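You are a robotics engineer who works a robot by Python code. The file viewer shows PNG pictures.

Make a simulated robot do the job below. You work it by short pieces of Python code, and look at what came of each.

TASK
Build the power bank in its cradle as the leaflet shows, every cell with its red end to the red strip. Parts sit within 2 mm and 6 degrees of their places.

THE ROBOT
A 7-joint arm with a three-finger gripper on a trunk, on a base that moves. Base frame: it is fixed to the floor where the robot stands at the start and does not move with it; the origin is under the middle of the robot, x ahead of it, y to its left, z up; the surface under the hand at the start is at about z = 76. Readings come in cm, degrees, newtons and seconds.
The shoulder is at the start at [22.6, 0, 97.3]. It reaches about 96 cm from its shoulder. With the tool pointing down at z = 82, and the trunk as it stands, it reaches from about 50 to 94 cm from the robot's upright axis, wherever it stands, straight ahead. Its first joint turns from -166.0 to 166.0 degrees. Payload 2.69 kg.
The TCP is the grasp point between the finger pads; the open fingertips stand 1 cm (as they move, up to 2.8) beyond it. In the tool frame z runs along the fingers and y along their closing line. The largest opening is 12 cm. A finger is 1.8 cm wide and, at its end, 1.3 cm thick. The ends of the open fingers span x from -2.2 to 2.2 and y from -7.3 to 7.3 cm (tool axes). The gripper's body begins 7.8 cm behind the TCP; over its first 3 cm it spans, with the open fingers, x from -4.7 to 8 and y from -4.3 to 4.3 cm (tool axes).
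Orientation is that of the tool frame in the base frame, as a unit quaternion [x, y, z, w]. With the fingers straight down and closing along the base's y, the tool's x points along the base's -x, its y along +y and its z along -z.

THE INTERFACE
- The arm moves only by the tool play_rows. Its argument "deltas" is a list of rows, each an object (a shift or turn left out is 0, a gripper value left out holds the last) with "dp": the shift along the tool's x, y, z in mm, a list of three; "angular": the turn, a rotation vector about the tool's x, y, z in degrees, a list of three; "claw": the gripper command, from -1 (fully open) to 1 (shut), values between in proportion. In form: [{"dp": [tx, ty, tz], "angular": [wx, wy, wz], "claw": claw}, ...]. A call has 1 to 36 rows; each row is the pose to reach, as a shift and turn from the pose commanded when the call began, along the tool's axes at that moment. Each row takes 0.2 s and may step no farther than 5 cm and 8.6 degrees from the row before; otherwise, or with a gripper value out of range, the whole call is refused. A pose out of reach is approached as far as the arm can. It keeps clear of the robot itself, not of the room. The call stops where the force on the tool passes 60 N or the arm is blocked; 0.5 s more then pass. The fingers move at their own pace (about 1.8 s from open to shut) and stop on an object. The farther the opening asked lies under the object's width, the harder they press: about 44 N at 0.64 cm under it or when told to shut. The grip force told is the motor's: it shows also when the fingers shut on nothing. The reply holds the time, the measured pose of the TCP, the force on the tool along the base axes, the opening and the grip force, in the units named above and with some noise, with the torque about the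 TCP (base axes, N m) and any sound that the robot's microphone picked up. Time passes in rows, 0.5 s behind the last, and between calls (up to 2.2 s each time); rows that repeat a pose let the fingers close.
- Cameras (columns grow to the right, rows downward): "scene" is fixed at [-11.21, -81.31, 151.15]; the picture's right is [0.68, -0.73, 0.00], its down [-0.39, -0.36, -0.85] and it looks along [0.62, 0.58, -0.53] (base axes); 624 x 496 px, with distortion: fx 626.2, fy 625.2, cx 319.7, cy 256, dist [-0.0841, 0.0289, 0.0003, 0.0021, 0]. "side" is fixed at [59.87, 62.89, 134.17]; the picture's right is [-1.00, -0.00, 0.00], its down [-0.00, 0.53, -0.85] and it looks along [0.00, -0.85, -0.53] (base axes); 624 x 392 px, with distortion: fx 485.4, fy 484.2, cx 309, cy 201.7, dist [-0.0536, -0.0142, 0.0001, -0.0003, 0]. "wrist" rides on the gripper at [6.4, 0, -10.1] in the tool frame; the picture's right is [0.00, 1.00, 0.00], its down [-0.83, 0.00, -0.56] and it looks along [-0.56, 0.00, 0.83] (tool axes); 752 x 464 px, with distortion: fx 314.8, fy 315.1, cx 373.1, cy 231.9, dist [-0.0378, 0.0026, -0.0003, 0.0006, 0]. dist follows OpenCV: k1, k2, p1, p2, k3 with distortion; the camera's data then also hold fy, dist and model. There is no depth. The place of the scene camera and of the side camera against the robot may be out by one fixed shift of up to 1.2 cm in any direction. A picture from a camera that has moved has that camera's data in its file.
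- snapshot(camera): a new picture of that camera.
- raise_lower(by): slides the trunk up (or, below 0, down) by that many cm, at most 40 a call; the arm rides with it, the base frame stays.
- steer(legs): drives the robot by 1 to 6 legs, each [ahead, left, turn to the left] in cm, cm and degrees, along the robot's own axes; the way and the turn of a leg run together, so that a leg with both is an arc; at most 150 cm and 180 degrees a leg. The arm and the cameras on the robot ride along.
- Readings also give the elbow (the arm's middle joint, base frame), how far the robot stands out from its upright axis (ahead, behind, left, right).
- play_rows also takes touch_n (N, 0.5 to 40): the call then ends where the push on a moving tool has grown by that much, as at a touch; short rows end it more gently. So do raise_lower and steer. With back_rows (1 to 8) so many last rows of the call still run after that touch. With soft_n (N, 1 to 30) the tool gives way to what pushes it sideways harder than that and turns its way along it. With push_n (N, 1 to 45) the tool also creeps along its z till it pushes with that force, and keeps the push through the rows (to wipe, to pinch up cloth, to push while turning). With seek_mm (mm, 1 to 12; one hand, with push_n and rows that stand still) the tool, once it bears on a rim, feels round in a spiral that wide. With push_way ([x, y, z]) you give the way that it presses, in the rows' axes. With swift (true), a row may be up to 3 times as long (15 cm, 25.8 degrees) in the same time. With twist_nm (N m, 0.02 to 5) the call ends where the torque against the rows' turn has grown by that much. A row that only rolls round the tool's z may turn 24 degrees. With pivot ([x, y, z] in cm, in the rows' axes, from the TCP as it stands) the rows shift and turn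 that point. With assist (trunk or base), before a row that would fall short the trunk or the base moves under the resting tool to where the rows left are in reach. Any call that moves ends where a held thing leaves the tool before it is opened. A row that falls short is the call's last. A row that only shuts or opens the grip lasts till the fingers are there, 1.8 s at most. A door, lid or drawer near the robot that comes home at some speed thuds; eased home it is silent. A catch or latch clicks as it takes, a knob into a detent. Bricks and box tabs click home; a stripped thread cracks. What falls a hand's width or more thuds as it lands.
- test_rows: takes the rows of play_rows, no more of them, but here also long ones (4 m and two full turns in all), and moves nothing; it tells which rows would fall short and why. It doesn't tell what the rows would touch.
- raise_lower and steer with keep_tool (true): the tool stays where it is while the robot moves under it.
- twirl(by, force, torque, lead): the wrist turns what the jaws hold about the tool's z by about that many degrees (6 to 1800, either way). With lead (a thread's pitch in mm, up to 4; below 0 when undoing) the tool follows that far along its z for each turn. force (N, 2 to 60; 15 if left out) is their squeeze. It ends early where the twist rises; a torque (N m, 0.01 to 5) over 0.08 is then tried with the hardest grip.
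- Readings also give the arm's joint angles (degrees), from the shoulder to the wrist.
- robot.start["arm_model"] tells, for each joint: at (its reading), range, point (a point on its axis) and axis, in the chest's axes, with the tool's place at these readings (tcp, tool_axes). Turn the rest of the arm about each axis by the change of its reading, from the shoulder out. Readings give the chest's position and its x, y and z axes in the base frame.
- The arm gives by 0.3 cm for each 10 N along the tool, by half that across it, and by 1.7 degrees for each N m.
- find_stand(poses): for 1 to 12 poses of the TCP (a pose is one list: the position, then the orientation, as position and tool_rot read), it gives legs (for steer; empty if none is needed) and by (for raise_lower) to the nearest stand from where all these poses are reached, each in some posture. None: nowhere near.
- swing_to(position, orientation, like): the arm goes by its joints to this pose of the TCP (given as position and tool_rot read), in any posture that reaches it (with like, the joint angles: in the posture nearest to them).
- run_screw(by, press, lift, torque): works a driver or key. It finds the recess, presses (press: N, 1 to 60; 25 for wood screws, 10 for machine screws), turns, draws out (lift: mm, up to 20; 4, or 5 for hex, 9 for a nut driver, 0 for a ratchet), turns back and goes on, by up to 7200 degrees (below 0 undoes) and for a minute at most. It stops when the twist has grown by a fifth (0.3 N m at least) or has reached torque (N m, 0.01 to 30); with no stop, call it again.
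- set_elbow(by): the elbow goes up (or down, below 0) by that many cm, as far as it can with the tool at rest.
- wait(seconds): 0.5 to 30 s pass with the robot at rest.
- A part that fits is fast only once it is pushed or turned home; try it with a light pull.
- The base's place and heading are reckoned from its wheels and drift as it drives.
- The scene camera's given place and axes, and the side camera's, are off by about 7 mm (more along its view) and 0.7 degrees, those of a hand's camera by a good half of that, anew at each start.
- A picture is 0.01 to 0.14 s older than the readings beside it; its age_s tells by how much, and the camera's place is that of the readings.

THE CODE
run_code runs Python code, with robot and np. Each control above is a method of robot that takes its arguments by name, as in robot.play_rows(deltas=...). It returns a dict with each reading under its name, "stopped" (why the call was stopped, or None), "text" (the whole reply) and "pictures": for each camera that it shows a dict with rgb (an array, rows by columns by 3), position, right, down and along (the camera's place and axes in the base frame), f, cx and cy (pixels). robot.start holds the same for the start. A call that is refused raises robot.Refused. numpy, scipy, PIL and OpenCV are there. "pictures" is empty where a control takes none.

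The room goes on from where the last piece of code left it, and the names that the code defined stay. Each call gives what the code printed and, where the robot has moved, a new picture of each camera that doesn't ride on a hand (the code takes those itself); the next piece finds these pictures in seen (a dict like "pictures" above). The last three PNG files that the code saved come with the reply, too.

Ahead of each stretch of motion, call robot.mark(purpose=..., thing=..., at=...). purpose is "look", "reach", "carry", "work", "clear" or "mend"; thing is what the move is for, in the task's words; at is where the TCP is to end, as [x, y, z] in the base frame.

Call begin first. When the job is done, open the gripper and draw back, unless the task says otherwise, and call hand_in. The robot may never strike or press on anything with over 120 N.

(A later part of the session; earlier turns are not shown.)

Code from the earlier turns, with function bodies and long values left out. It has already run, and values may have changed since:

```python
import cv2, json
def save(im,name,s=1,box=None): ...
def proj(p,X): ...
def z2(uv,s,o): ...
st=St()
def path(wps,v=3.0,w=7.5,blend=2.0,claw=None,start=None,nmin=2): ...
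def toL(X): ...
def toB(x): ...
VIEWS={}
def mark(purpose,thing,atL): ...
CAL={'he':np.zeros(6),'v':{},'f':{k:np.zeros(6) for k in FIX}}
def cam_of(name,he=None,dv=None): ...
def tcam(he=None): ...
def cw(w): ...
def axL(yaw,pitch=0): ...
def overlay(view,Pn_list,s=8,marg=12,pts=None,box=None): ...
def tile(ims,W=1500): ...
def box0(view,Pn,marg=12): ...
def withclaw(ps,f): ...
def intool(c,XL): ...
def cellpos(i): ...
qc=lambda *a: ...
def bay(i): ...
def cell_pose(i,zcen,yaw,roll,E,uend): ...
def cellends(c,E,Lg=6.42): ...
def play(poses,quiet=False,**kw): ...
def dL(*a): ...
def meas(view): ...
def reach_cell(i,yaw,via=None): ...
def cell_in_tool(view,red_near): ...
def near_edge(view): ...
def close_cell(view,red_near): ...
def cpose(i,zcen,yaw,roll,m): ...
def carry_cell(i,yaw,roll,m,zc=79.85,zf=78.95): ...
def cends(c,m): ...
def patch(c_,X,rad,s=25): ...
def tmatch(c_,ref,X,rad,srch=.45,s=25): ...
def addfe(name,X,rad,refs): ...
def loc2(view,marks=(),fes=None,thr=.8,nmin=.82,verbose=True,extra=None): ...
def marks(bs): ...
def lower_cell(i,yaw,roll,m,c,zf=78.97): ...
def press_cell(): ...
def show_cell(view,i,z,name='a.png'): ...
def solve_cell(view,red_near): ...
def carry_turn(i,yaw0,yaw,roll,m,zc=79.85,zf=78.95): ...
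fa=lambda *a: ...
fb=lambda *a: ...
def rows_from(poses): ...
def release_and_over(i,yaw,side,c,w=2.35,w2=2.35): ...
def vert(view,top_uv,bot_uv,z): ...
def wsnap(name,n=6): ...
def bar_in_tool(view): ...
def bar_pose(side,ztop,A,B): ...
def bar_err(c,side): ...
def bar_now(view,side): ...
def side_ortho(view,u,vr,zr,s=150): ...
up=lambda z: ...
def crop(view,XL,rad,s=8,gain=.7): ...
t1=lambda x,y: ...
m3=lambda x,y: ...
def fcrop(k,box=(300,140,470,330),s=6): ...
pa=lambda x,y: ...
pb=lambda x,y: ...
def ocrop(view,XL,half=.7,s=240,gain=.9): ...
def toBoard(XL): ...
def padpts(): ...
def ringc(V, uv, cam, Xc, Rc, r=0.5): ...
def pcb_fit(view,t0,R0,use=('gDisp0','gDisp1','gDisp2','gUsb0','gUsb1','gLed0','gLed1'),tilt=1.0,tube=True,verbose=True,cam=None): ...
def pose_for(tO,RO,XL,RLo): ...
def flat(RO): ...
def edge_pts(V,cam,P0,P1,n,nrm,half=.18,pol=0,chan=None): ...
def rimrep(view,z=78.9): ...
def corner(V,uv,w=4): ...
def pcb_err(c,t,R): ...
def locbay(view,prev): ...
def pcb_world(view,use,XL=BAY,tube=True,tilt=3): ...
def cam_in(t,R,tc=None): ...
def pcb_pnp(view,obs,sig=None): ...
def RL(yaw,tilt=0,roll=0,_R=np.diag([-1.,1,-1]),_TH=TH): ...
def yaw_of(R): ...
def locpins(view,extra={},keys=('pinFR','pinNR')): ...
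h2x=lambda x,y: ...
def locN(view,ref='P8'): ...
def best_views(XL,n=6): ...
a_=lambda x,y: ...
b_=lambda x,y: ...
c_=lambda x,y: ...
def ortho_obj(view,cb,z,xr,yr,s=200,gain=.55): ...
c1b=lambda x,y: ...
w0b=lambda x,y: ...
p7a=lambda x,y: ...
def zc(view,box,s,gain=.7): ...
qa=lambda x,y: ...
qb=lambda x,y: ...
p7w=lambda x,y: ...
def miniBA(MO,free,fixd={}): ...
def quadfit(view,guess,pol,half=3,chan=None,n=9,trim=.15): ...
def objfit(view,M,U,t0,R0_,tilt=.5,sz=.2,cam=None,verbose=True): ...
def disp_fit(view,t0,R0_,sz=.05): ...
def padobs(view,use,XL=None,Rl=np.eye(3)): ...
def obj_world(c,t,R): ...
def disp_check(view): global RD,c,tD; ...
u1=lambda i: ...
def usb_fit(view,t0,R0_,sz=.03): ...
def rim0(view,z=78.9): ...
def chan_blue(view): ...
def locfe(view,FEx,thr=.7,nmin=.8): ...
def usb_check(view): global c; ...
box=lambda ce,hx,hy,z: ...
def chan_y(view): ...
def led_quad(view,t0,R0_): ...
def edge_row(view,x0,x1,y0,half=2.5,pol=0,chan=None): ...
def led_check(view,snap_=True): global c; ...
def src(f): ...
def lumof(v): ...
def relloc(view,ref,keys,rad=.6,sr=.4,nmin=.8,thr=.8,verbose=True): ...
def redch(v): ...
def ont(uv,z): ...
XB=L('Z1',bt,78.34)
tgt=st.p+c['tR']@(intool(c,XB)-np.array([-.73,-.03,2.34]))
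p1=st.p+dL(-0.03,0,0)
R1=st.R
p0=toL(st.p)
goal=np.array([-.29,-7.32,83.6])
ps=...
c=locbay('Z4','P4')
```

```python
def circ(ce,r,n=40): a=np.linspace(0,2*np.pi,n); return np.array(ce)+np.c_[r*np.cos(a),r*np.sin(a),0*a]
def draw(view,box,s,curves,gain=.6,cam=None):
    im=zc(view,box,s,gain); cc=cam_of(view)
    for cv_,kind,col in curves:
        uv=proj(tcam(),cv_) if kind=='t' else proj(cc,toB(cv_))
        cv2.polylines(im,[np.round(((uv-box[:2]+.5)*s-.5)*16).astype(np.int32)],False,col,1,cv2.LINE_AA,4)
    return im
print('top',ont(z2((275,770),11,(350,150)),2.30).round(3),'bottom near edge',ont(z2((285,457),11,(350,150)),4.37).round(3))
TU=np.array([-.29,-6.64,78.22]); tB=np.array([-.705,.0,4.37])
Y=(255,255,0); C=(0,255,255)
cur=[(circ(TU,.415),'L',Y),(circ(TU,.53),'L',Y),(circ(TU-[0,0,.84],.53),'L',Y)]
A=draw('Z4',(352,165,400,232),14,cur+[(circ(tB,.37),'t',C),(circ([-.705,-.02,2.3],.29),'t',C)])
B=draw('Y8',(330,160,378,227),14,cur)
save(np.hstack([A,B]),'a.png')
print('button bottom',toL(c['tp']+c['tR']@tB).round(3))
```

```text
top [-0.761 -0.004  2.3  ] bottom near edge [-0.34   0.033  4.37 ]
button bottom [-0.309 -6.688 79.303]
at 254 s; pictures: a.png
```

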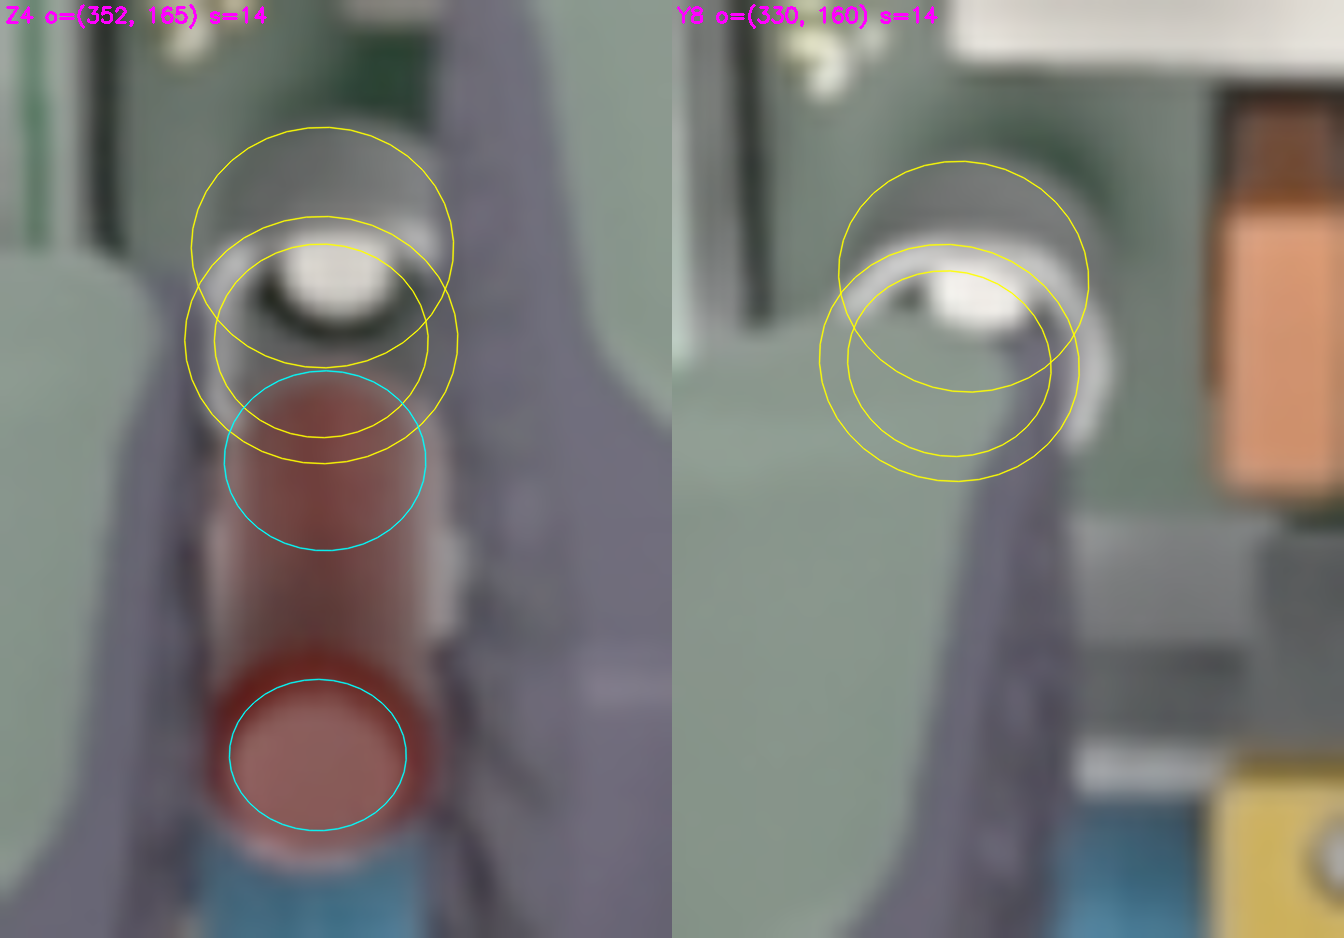

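```python
TU=np.array([-.355,-6.64,78.22]); tB=np.array([-.735,.03,4.37])
X=toL(c['tp']+c['tR']@tB); tgt=toL(st.p)+np.r_[TU[:2]-X[:2],78.42-X[2]]+[-.02,0,0]
mark('carry','button',tgt)
r=play(path([(toB(tgt+[0,0,.5]),st.R),(toB(tgt),st.R)],v=.35,blend=.2),touch_n=2)
wsnap('Z5'); c=locbay('Z5','P4'); X=toL(c['tp']+c['tR']@tB); print('button bottom',X.round(3))
cur=[(circ(TU,.45),'L',Y),(circ(TU,.575),'L',Y),(circ(TU-[0,0,.84],.575),'L',Y)]
save(np.hstack([draw('Z5',(352,165,400,232),14,cur+[(circ(tB,.37),'t',C)]),zc('Z5',(352,165,400,232),14,.6)]),'a.png')
```

```text
t 254.9 pL [-0.31 -7.09 83.06] cmd [-0.33 -7.3  82.72] F [-0.5  0.4 -0.1] T [ 0.    0.02 -0.01] w 0.8 gf 13.5 j [-21.9, 103.1, 81.4, 124.2, 74.6, 89.7, 3.9]
loc Z5 spot2 q1 q4 qb qs1 qs2 qF qN | d [ 0.04 -0.   -0.07] max 0.4 rel [ 0.193 -9.315 82.814] err [-0.05 -0.06  0.1 ] rot [ 0.05 -0.29  0.02]
button bottom [-0.384 -6.627 78.445]
at 255 s; pictures: scene, side, a.png
```

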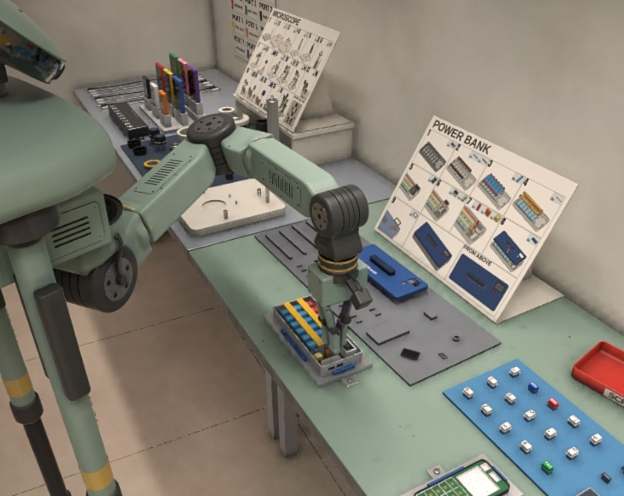

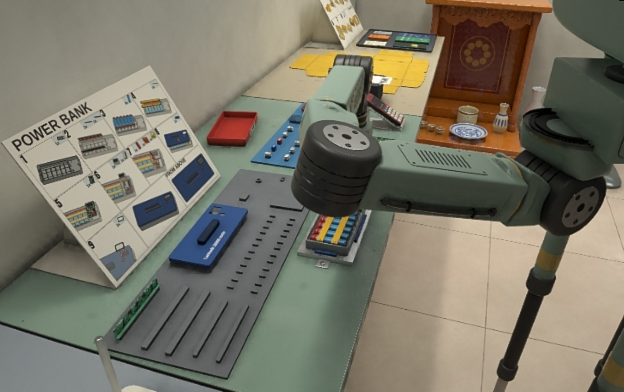

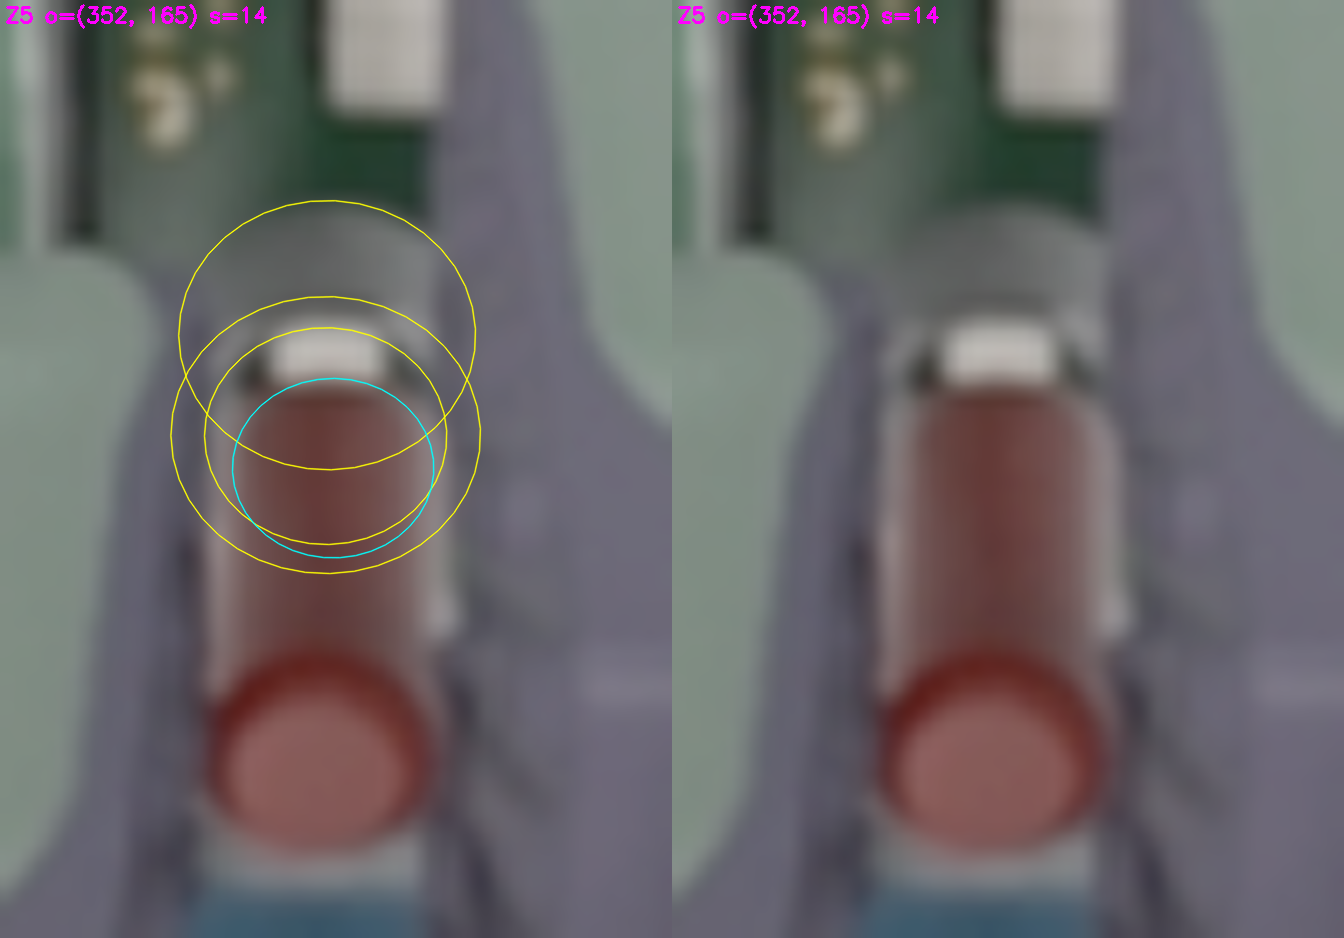

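```python
tgt=toL(st.p)+[.015,-.01,-.58]; p0=st.p.copy()
mark('carry','button',tgt)
r=play([(p0+(toB(tgt)-p0)*s,st.R,None) for s in (.2,.4,.6,.8,1,1)],touch_n=2)
wsnap('Z6'); c=locbay('Z6','P4'); X=toL(c['tp']+c['tR']@tB); print('button bottom',X.round(3))
save(np.hstack([draw('Z6',(352,165,400,232),14,cur+[(circ(tB,.37),'t',C)]),zc('Z6',(352,165,400,232),14,.6)]),'a.png')
```

```text
t 256.3 pL [-0.31 -7.12 82.4 ] cmd [-0.31 -7.31 82.14] F [-0.1 -0.4 -0.2] T [0.   0.02 0.02] w 0.8 gf 13.3 j [-21.9, 102.7, 82.2, 124.4, 75.3, 89.3, 3.9]
loc Z6 spot2 q1 q4 qb qs1 qs2 qF qN | d [-0.04  0.01 -0.09] max 0.4 rel [ 0.236 -9.257 82.2  ] err [-0.02  0.01  0.06] rot [ 0.1  -0.18  0.05]
button bottom [-0.35  -6.565 77.832]
at 256 s; pictures: scene, side, a.png
```

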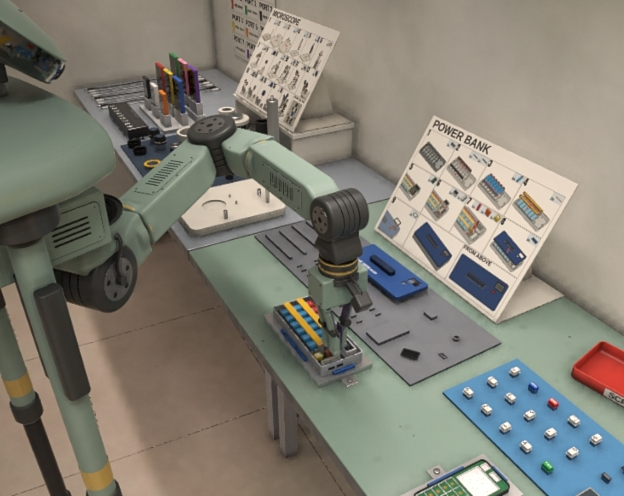

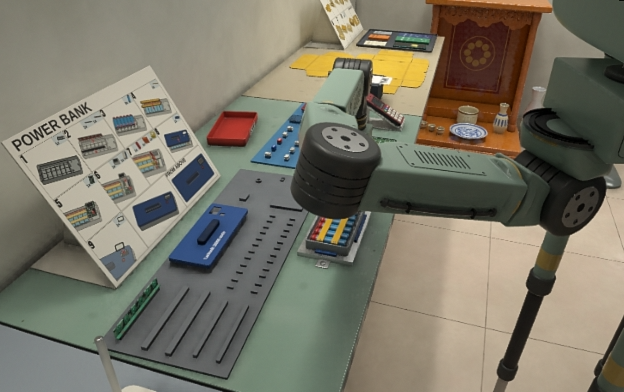

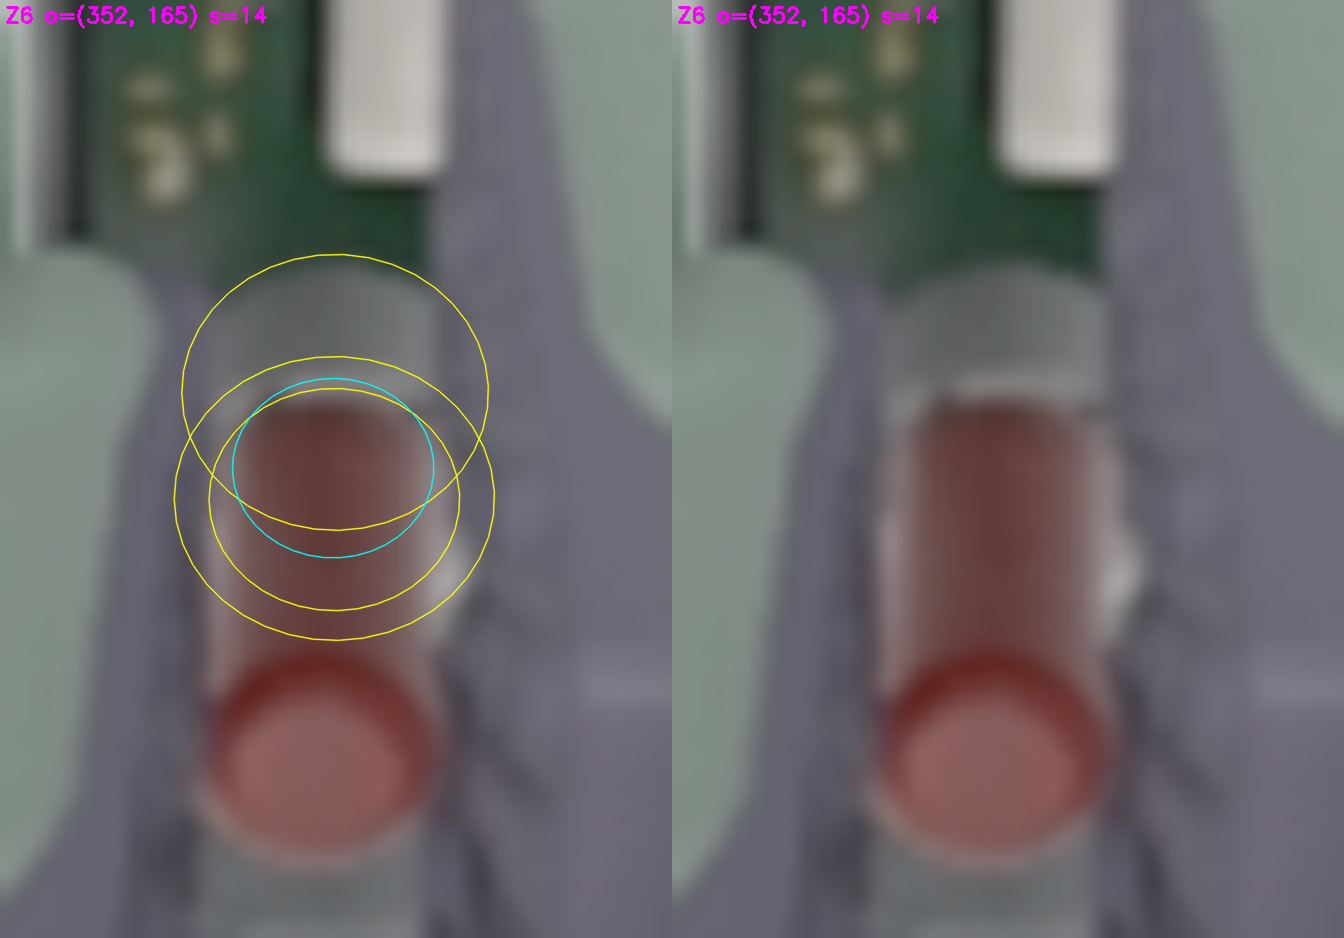

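```python
p0=st.p+dL(0,-.04,0); R1=st.R
mark('clear','button',toL(p0)+[0,0,1.0])
r=play([(p0+dL(0,0,.02),R1,cw(1.25)),(p0+dL(0,0,.06),R1,cw(1.25)),(p0+dL(0,0,.15),R1,cw(1.25)),(p0+dL(0,0,.5),R1,cw(1.25)),(p0+dL(0,0,1.0),R1,cw(1.25))])
wsnap('Z7'); c=locbay('Z7','P4')
save(np.hstack([draw('Z7',(352,165,400,232),14,cur+[(circ(TU+[0,0,1.3],.29),'L',C)]),zc('Z7',(352,165,400,232),14,.6)]),'a.png')
```

```text
t 258.0 pL [-0.33 -7.24 83.41] cmd [-0.31 -7.35 83.14] F [-0.4 -0.2  0. ] T [-0.01  0.01 -0.01] w 1.18 gf 0.0 j [-21.9, 103.4, 81.0, 123.8, 74.1, 90.0, 4.1]
loc Z7 spot2 q1 q4 qb qs1 qs2 qF | d [-0.11  0.01 -0.16] max 0.4 rel [ 0.241 -9.322 83.197] err [-0.02 -0.02  0.06] rot [ 0.15 -0.23  0.02]
at 258 s; pictures: scene, side, a.png
```

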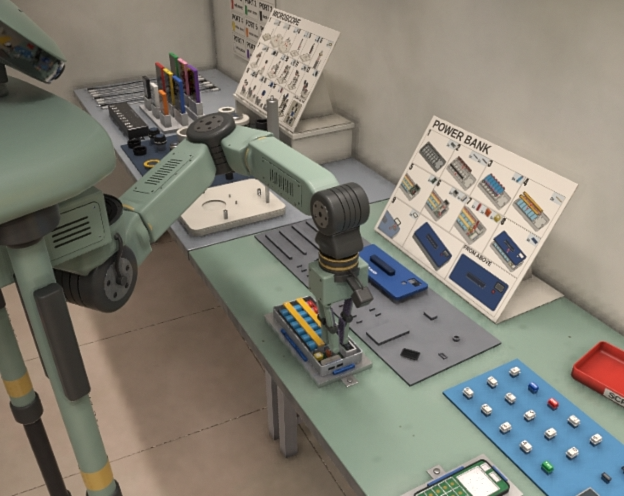

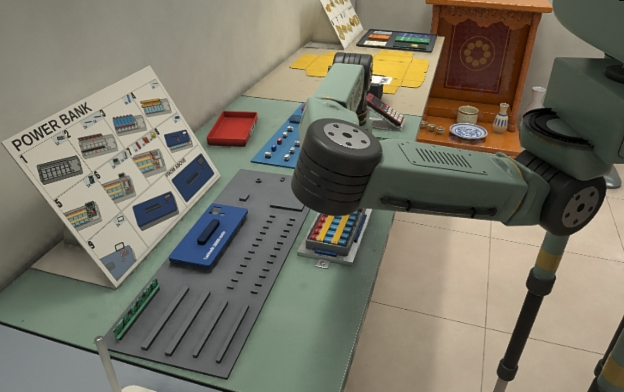

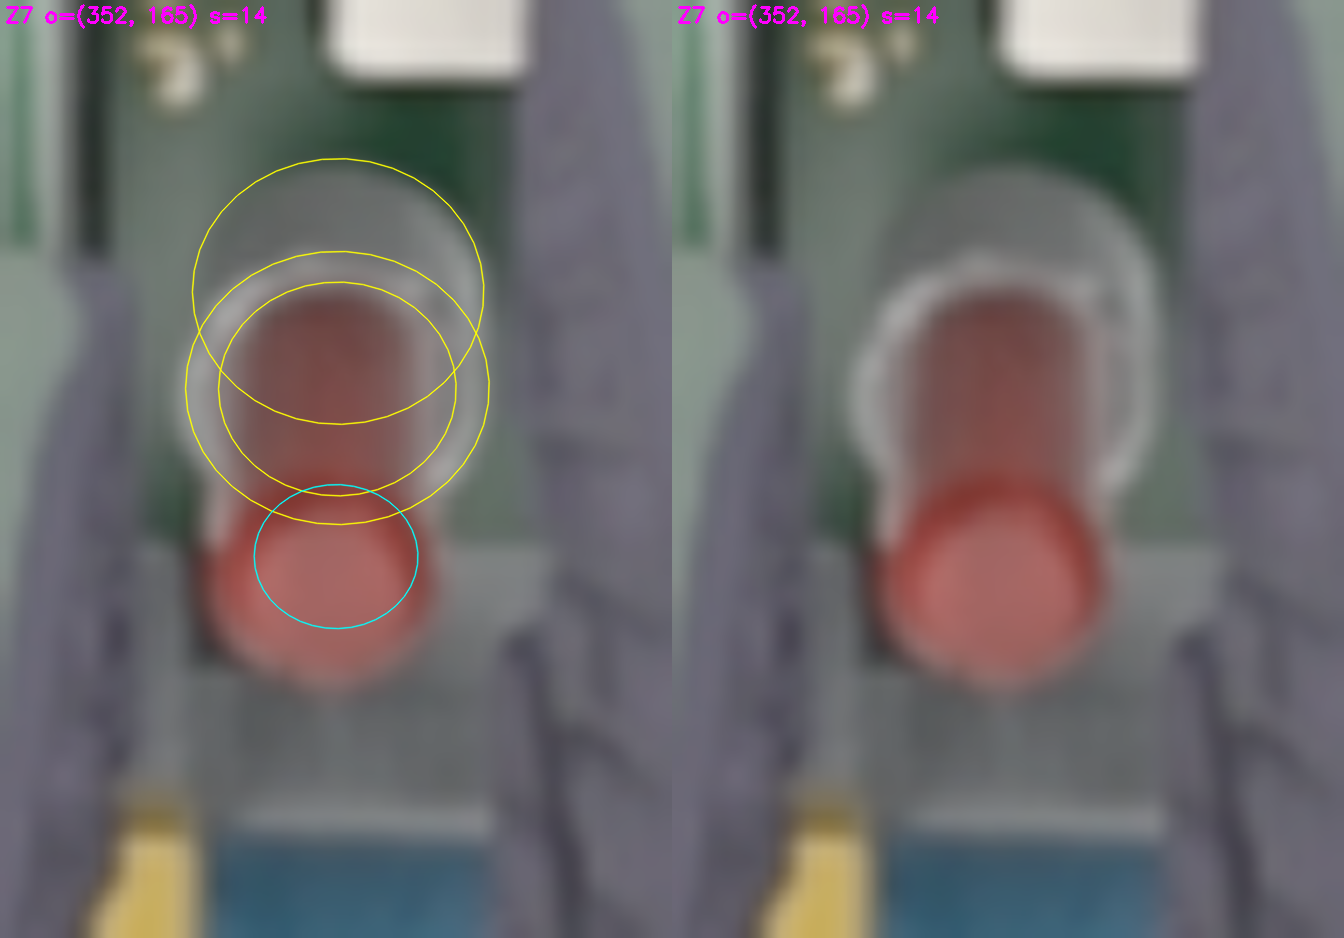

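```python
goal=np.array([-1.03,-6.70,82.85])
mark('work','button',goal-[0,0,.5])
R1=st.R
r=play(path([(toB([goal[0]+.1,goal[1]-.1,83.15]),R1),(toB(goal),R1)],v=.35,blend=.15,claw=1.0))
r=play([(toB(goal-[0,0,.08*i]),R1,None) for i in range(1,13)],touch_n=8)
wsnap('Z8'); c=locbay('Z8','P4')
save(zc('Z8',(310,140,430,240),10,.6),'a.png')
```

```text
t 259.3 pL [-1.03 -6.67 82.97] cmd [-1.03 -6.7  82.85] F [0.3 0.1 0.4] T [-0.02 -0.02  0.01] w 0.02 gf 34.5 j [-23.3, 103.2, 80.9, 125.8, 74.2, 89.7, 3.6]
t 261.9 pL [-1.1  -6.67 82.63] cmd [-1.03 -6.7  82.05] F [-0.7  0.5  2.2] T [-0.02 -0.01  0.  ] w 0.02 gf 35.5 j [-23.1, 103.0, 81.4, 125.9, 74.7, 89.4, 3.5]
   > stopped in row 11: the force on the tool changed by as much as was asked; the commanded pose now lies on the row's line, as far along as the tool got
loc Z8 spot2 q1 q4 qb qs1 qs2 qF qN | d [-0.   -0.03 -0.1 ] max 0.3 rel [-0.482 -8.75  82.483] err [-0.02 -0.1   0.43] rot [ 0.21 -0.14  0.09]
at 262 s; pictures: scene, side, a.png
```

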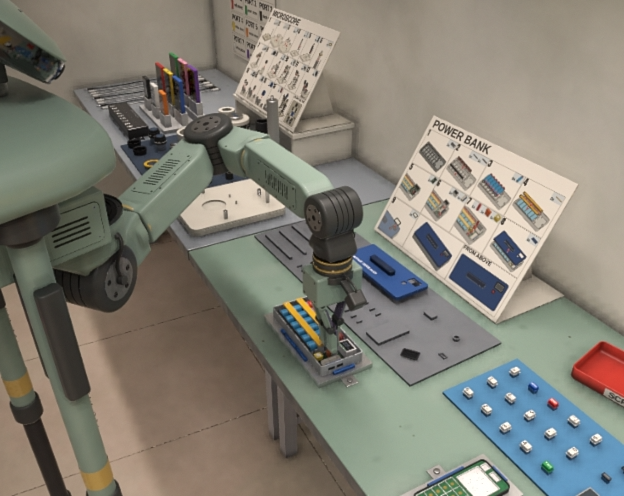

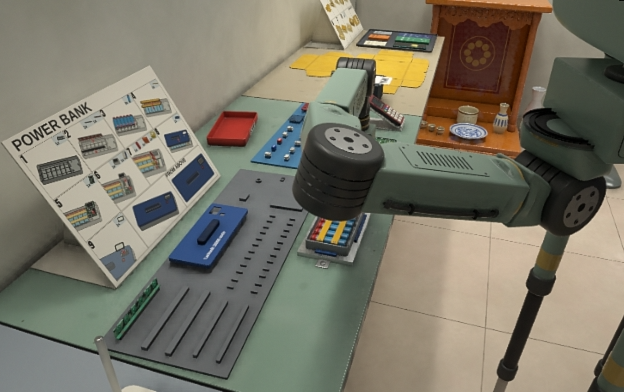

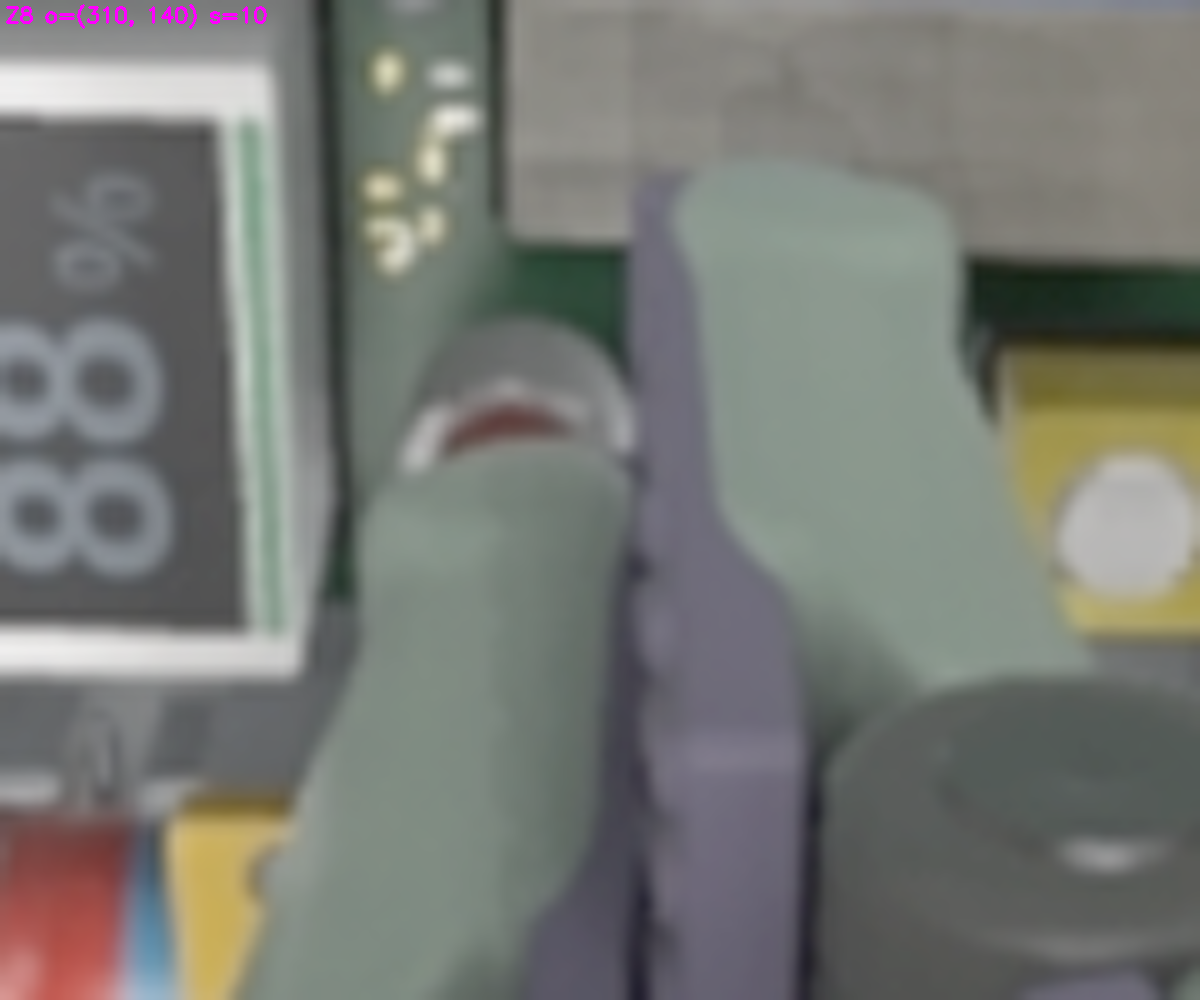

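```python
p0=toL(st.p); p0[2]=82.34; st.p=toB(p0); R1=st.R
mark('work','button',p0-[0,0,.3])
r=play([(toB(p0-[0,0,z]),R1,None) for z in(.1,.2,.3,.38,.45,.45,.45)])
```

```text
t 263.4 pL [-1.02 -6.66 82.63] cmd [-1.03 -6.7  81.89] F [-0.  -1.3  5.8] T [ 0.03 -0.03  0.03] w 0.02 gf 34.7 j [-23.2, 102.9, 81.5, 126.1, 75.0, 89.2, 3.4]
   > mean force: [-0.43, -0.47, 9.16]
at 263 s; pictures: scene, side
```

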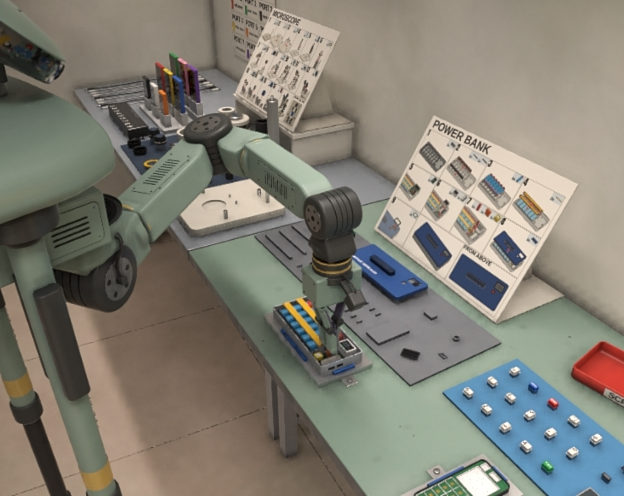

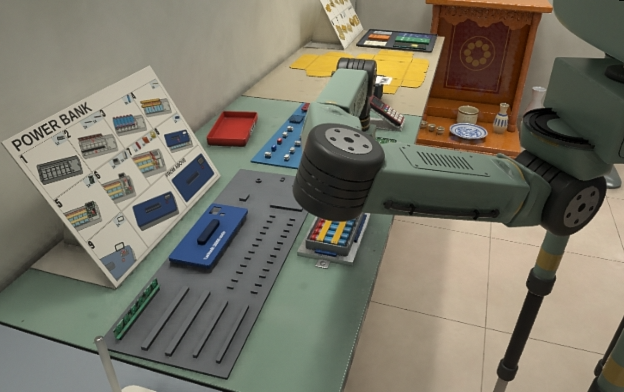

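```python
p0=toL(st.p)
r=play([(toB(p0-[0,0,z]),R1,None) for z in(.08,.16,.22,.22,.22,.22)])
wsnap('Z9'); c=locbay('Z9','P4')
```

```text
t 264.7 pL [-0.99 -6.67 82.58] cmd [-1.03 -6.7  81.67] F [-1.9 -0.8 13.1] T [ 0.03 -0.04 -0.03] w 0.02 gf 34.5 j [-23.2, 102.9, 81.6, 126.0, 75.1, 89.1, 3.4]
   > mean force: [-1.3, -0.49, 13.97]
loc Z9 spot2 q1 q4 qb qs1 qs2 qF qN | d [-0.08  0.09  0.01] max 0.4 rel [-0.497 -8.75  82.352] err [-0.04 -0.1   0.68] rot [ 0.1  -0.45  0.06]
at 265 s; pictures: scene, side
```

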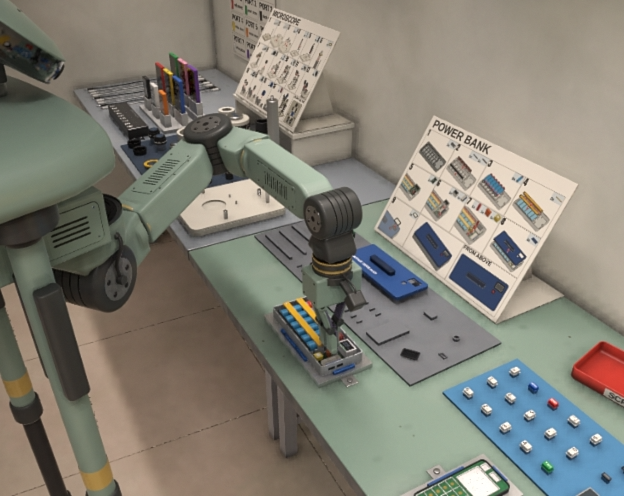

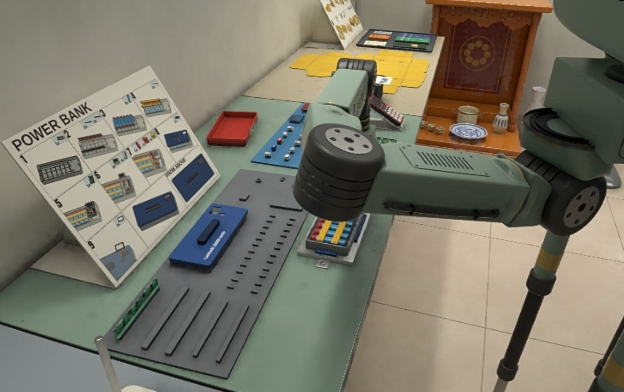

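```python
p0=toL(st.p)
end=np.array([-.2,-6.6,85.0])
mark('clear','button',end)
rows=[(toB(p0+[0,0,z]),R1,None) for z in(.12,.24,.36,.48,.6,.75,1.0,1.5)]
rows+=[(toB([-.8,-6.68,84.0]),R1,cw(2.6)),(toB([-.45,-6.63,84.7]),R1,cw(2.6)),(toB(end),R1,cw(2.6))]
r=play(rows)
wsnap('Z10'); c=locbay('Z10','P4')
save(VIEWS['Z10']['rgb'],'b.png',2); save(draw('Z10',(320,140,430,225),12,cur+[(circ(TU+[0,0,1.35],.29),'L',C)]),'a.png')
```

```text
t 267.5 pL [-0.17 -6.54 85.38] cmd [-0.2 -6.6 85. ] F [-0.   0.1 -0.2] T [0.03 0.05 0.01] w 2.58 gf 0.0 j [-23.2, 104.6, 78.5, 123.2, 71.7, 91.5, 5.4]
loc Z10 q1 q4 qb qs1 qs2 qF qN | d [-0.07  0.07 -0.18] max 0.4 rel [ 0.321 -8.616 85.117] err [-0.05 -0.07  0.12] rot [ 0.12 -0.2   0.02]
at 267 s; pictures: scene, side, b.png, a.png
```

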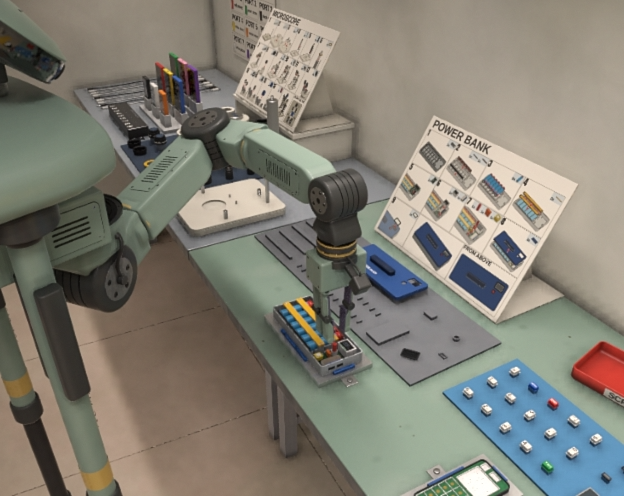

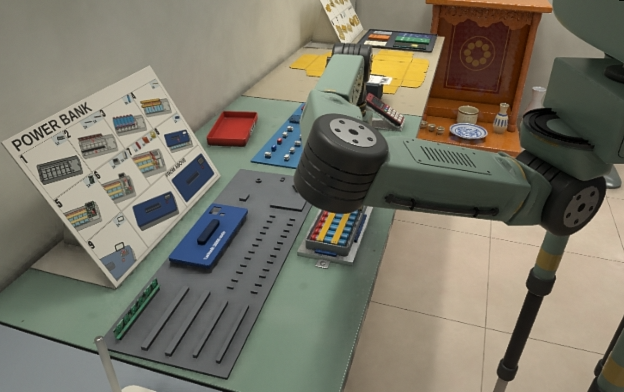

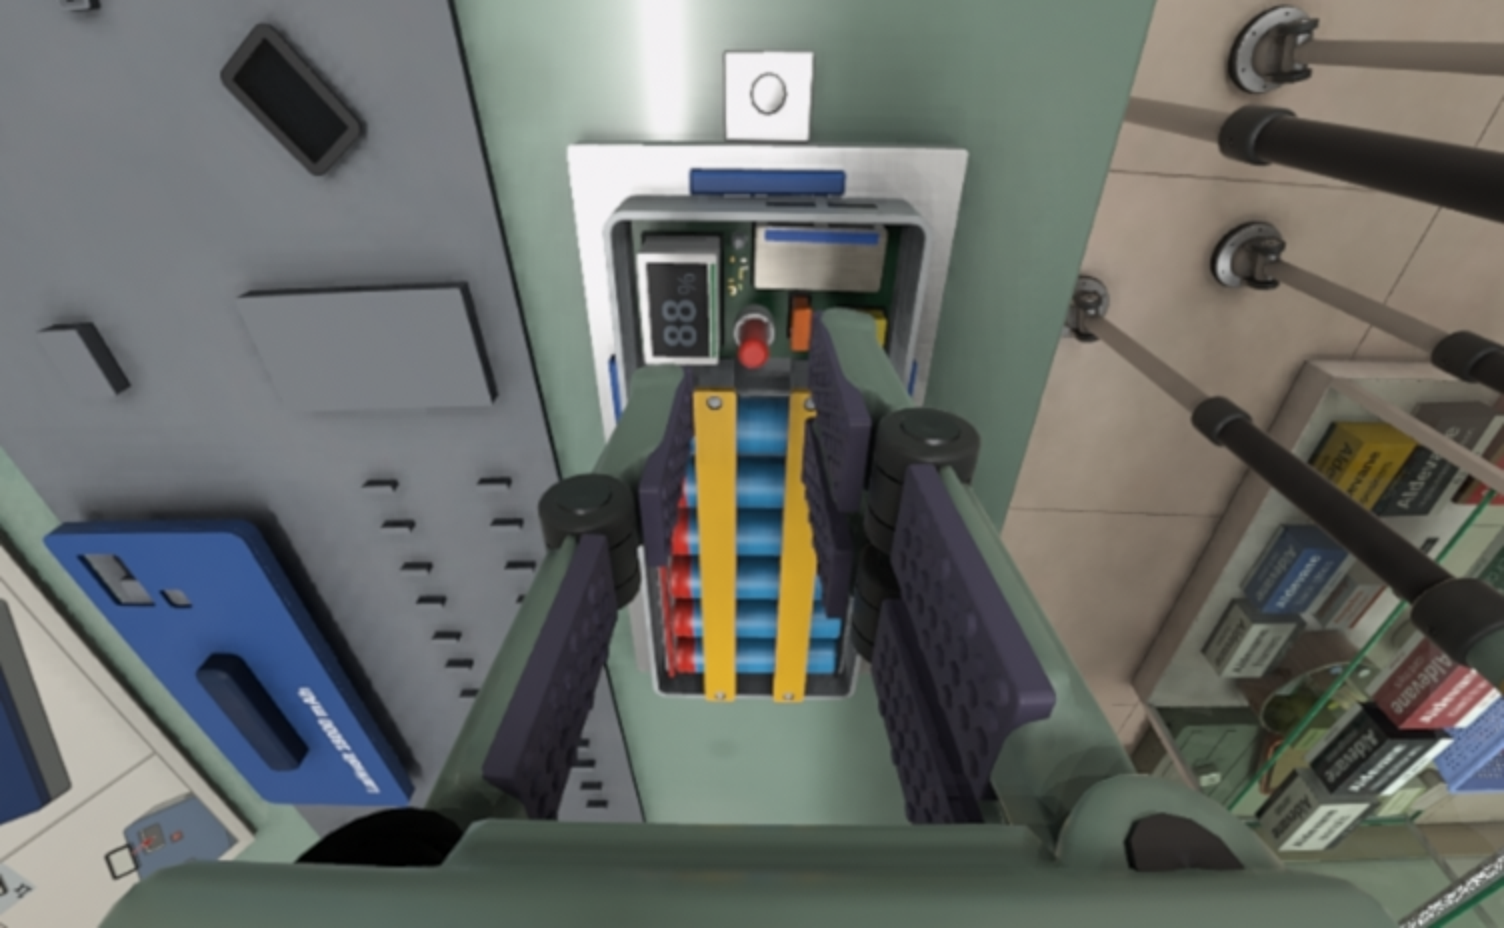

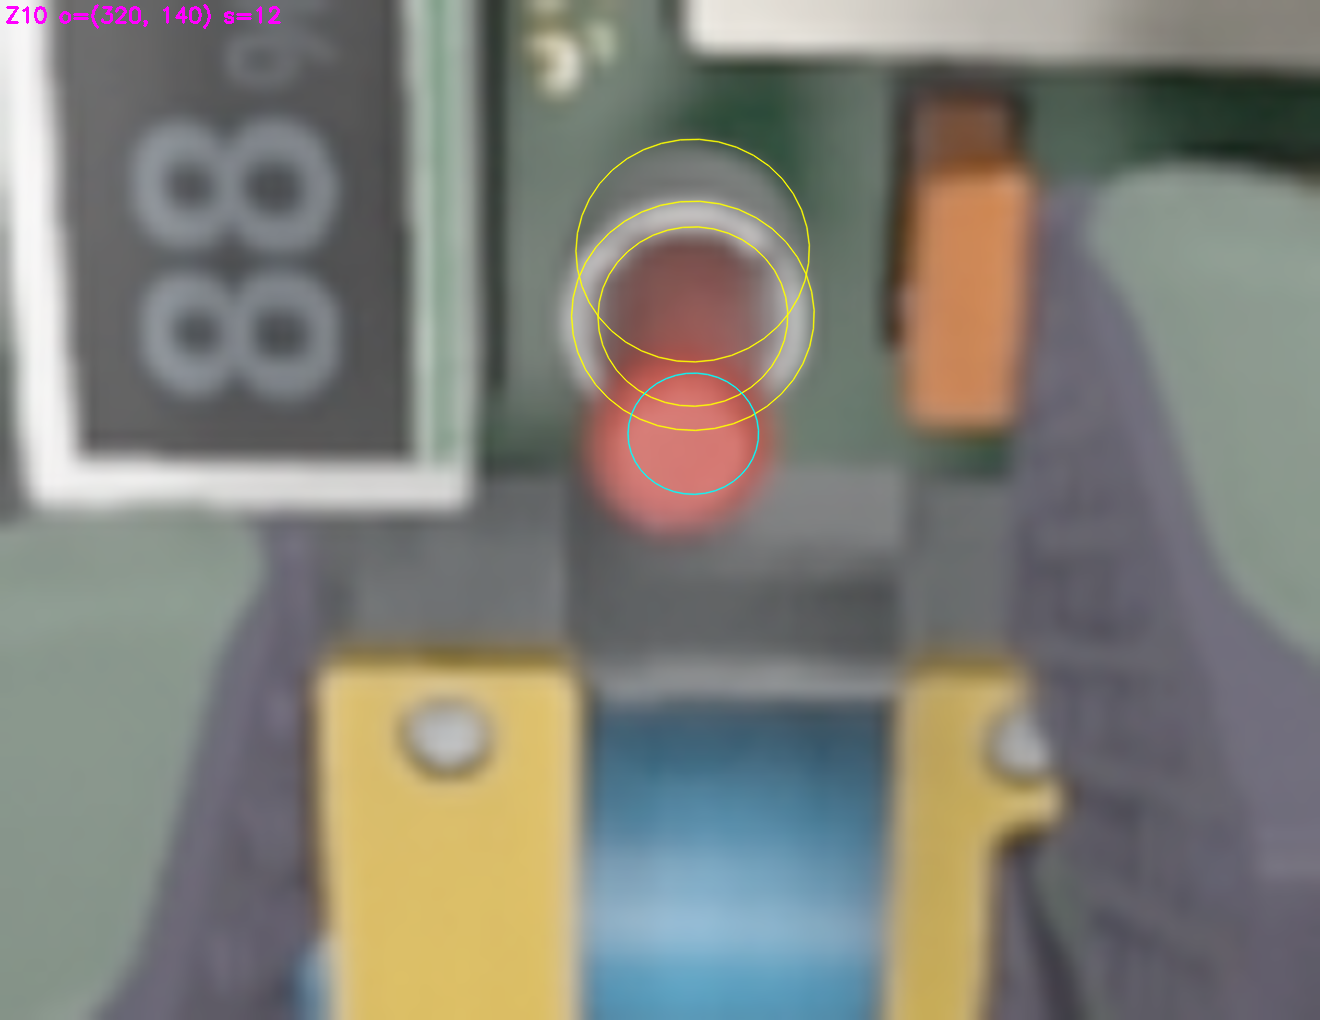

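```python
LC=np.array([22.5,11.3,78.0])
for v in VIEWS:
    cc=cam_of(v); d=(toB(LC)-cc['position']); z=d@cc['along']
    if z>0:
        uv=proj(cc,toB(np.array([[18.5,1.6,78],[27,1.6,78],[26,21,78],[17.8,21,78]])))
        ok=((uv[:,0]>0)&(uv[:,0]<752)&(uv[:,1]>0)&(uv[:,1]<410)).sum()
        if ok>=3 and np.linalg.norm(d)<36: print(v,ok,round(np.linalg.norm(d),1),toL(cc['position']).round(1),v in CAL['v'],end=' | ')
save(zc('Z10',(10,245,220,415),6,.7),'a.png'); save(VIEWS['W0']['rgb'],'b.png',2)
```

```text
T1 3 31.7 [ 2.1 -5.9 95. ] True | T1b 3 31.6 [ 2.1 -5.8 95. ] False | R4 3 29.8 [ 3.  -5.3 93.3] True | R5 3 29.2 [ 2.9 -4.9 92.3] True | R6 3 29.0 [ 2.9 -5.1 91.8] True | R7 3 29.1 [ 2.8 -5.  91.9] True | C1 4 23.7 [ 4.6  1.1 89.7] True | C2 4 23.8 [ 4.6  0.9 89.7] True | E1 4 21.7 [ 4.3  9.2 89.6] False | E2 4 22.1 [ 3.9  9.4 89.7] False | F1 4 22.5 [ 4.2  5.1 89.6] False | F2 4 22.6 [ 4.2  5.1 89.7] False | H1 4 23.1 [ 3.7 17.6 89.9] False | H2 4 23.1 [ 3.7 17.6 89.9] False | J4 3 30.9 [ 0.7 -5.  92.6] True | J5 3 30.6 [ 0.9 -5.  92.2] True | J6 3 30.3 [ 0.9 -4.8 91.9] True | J7 3 30.4 [ 0.9 -4.9 91.9] True | J8 3 30.5 [ 0.9 -4.9 92.1] True | K9 3 30.5 [ 0.9 -4.9 92.1] True | K10 3 30.5 [ 0.9 -4.9 92.1] True | K11 3 30.5 [ 0.9 -4.9 92.1] True | K12 3 30.5 [ 0.9 -4.9 92.1] True | K13 3 30.5 [ 0.9 -4.9 92.2] True | K14 3 30.6 [ 0.8 -4.9 92.3] True | K15 3 30.8 [ 0.8 -4.9 92.6] True | Q1 4 22.0 [27.  -5.5 91.5] True | Q2 4 21.6 [26.9 -5.5 90.8] False | Q3 4 21.6 [26.9 -5.5 90.8] False |
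at 267 s; pictures: a.png, b.png
```

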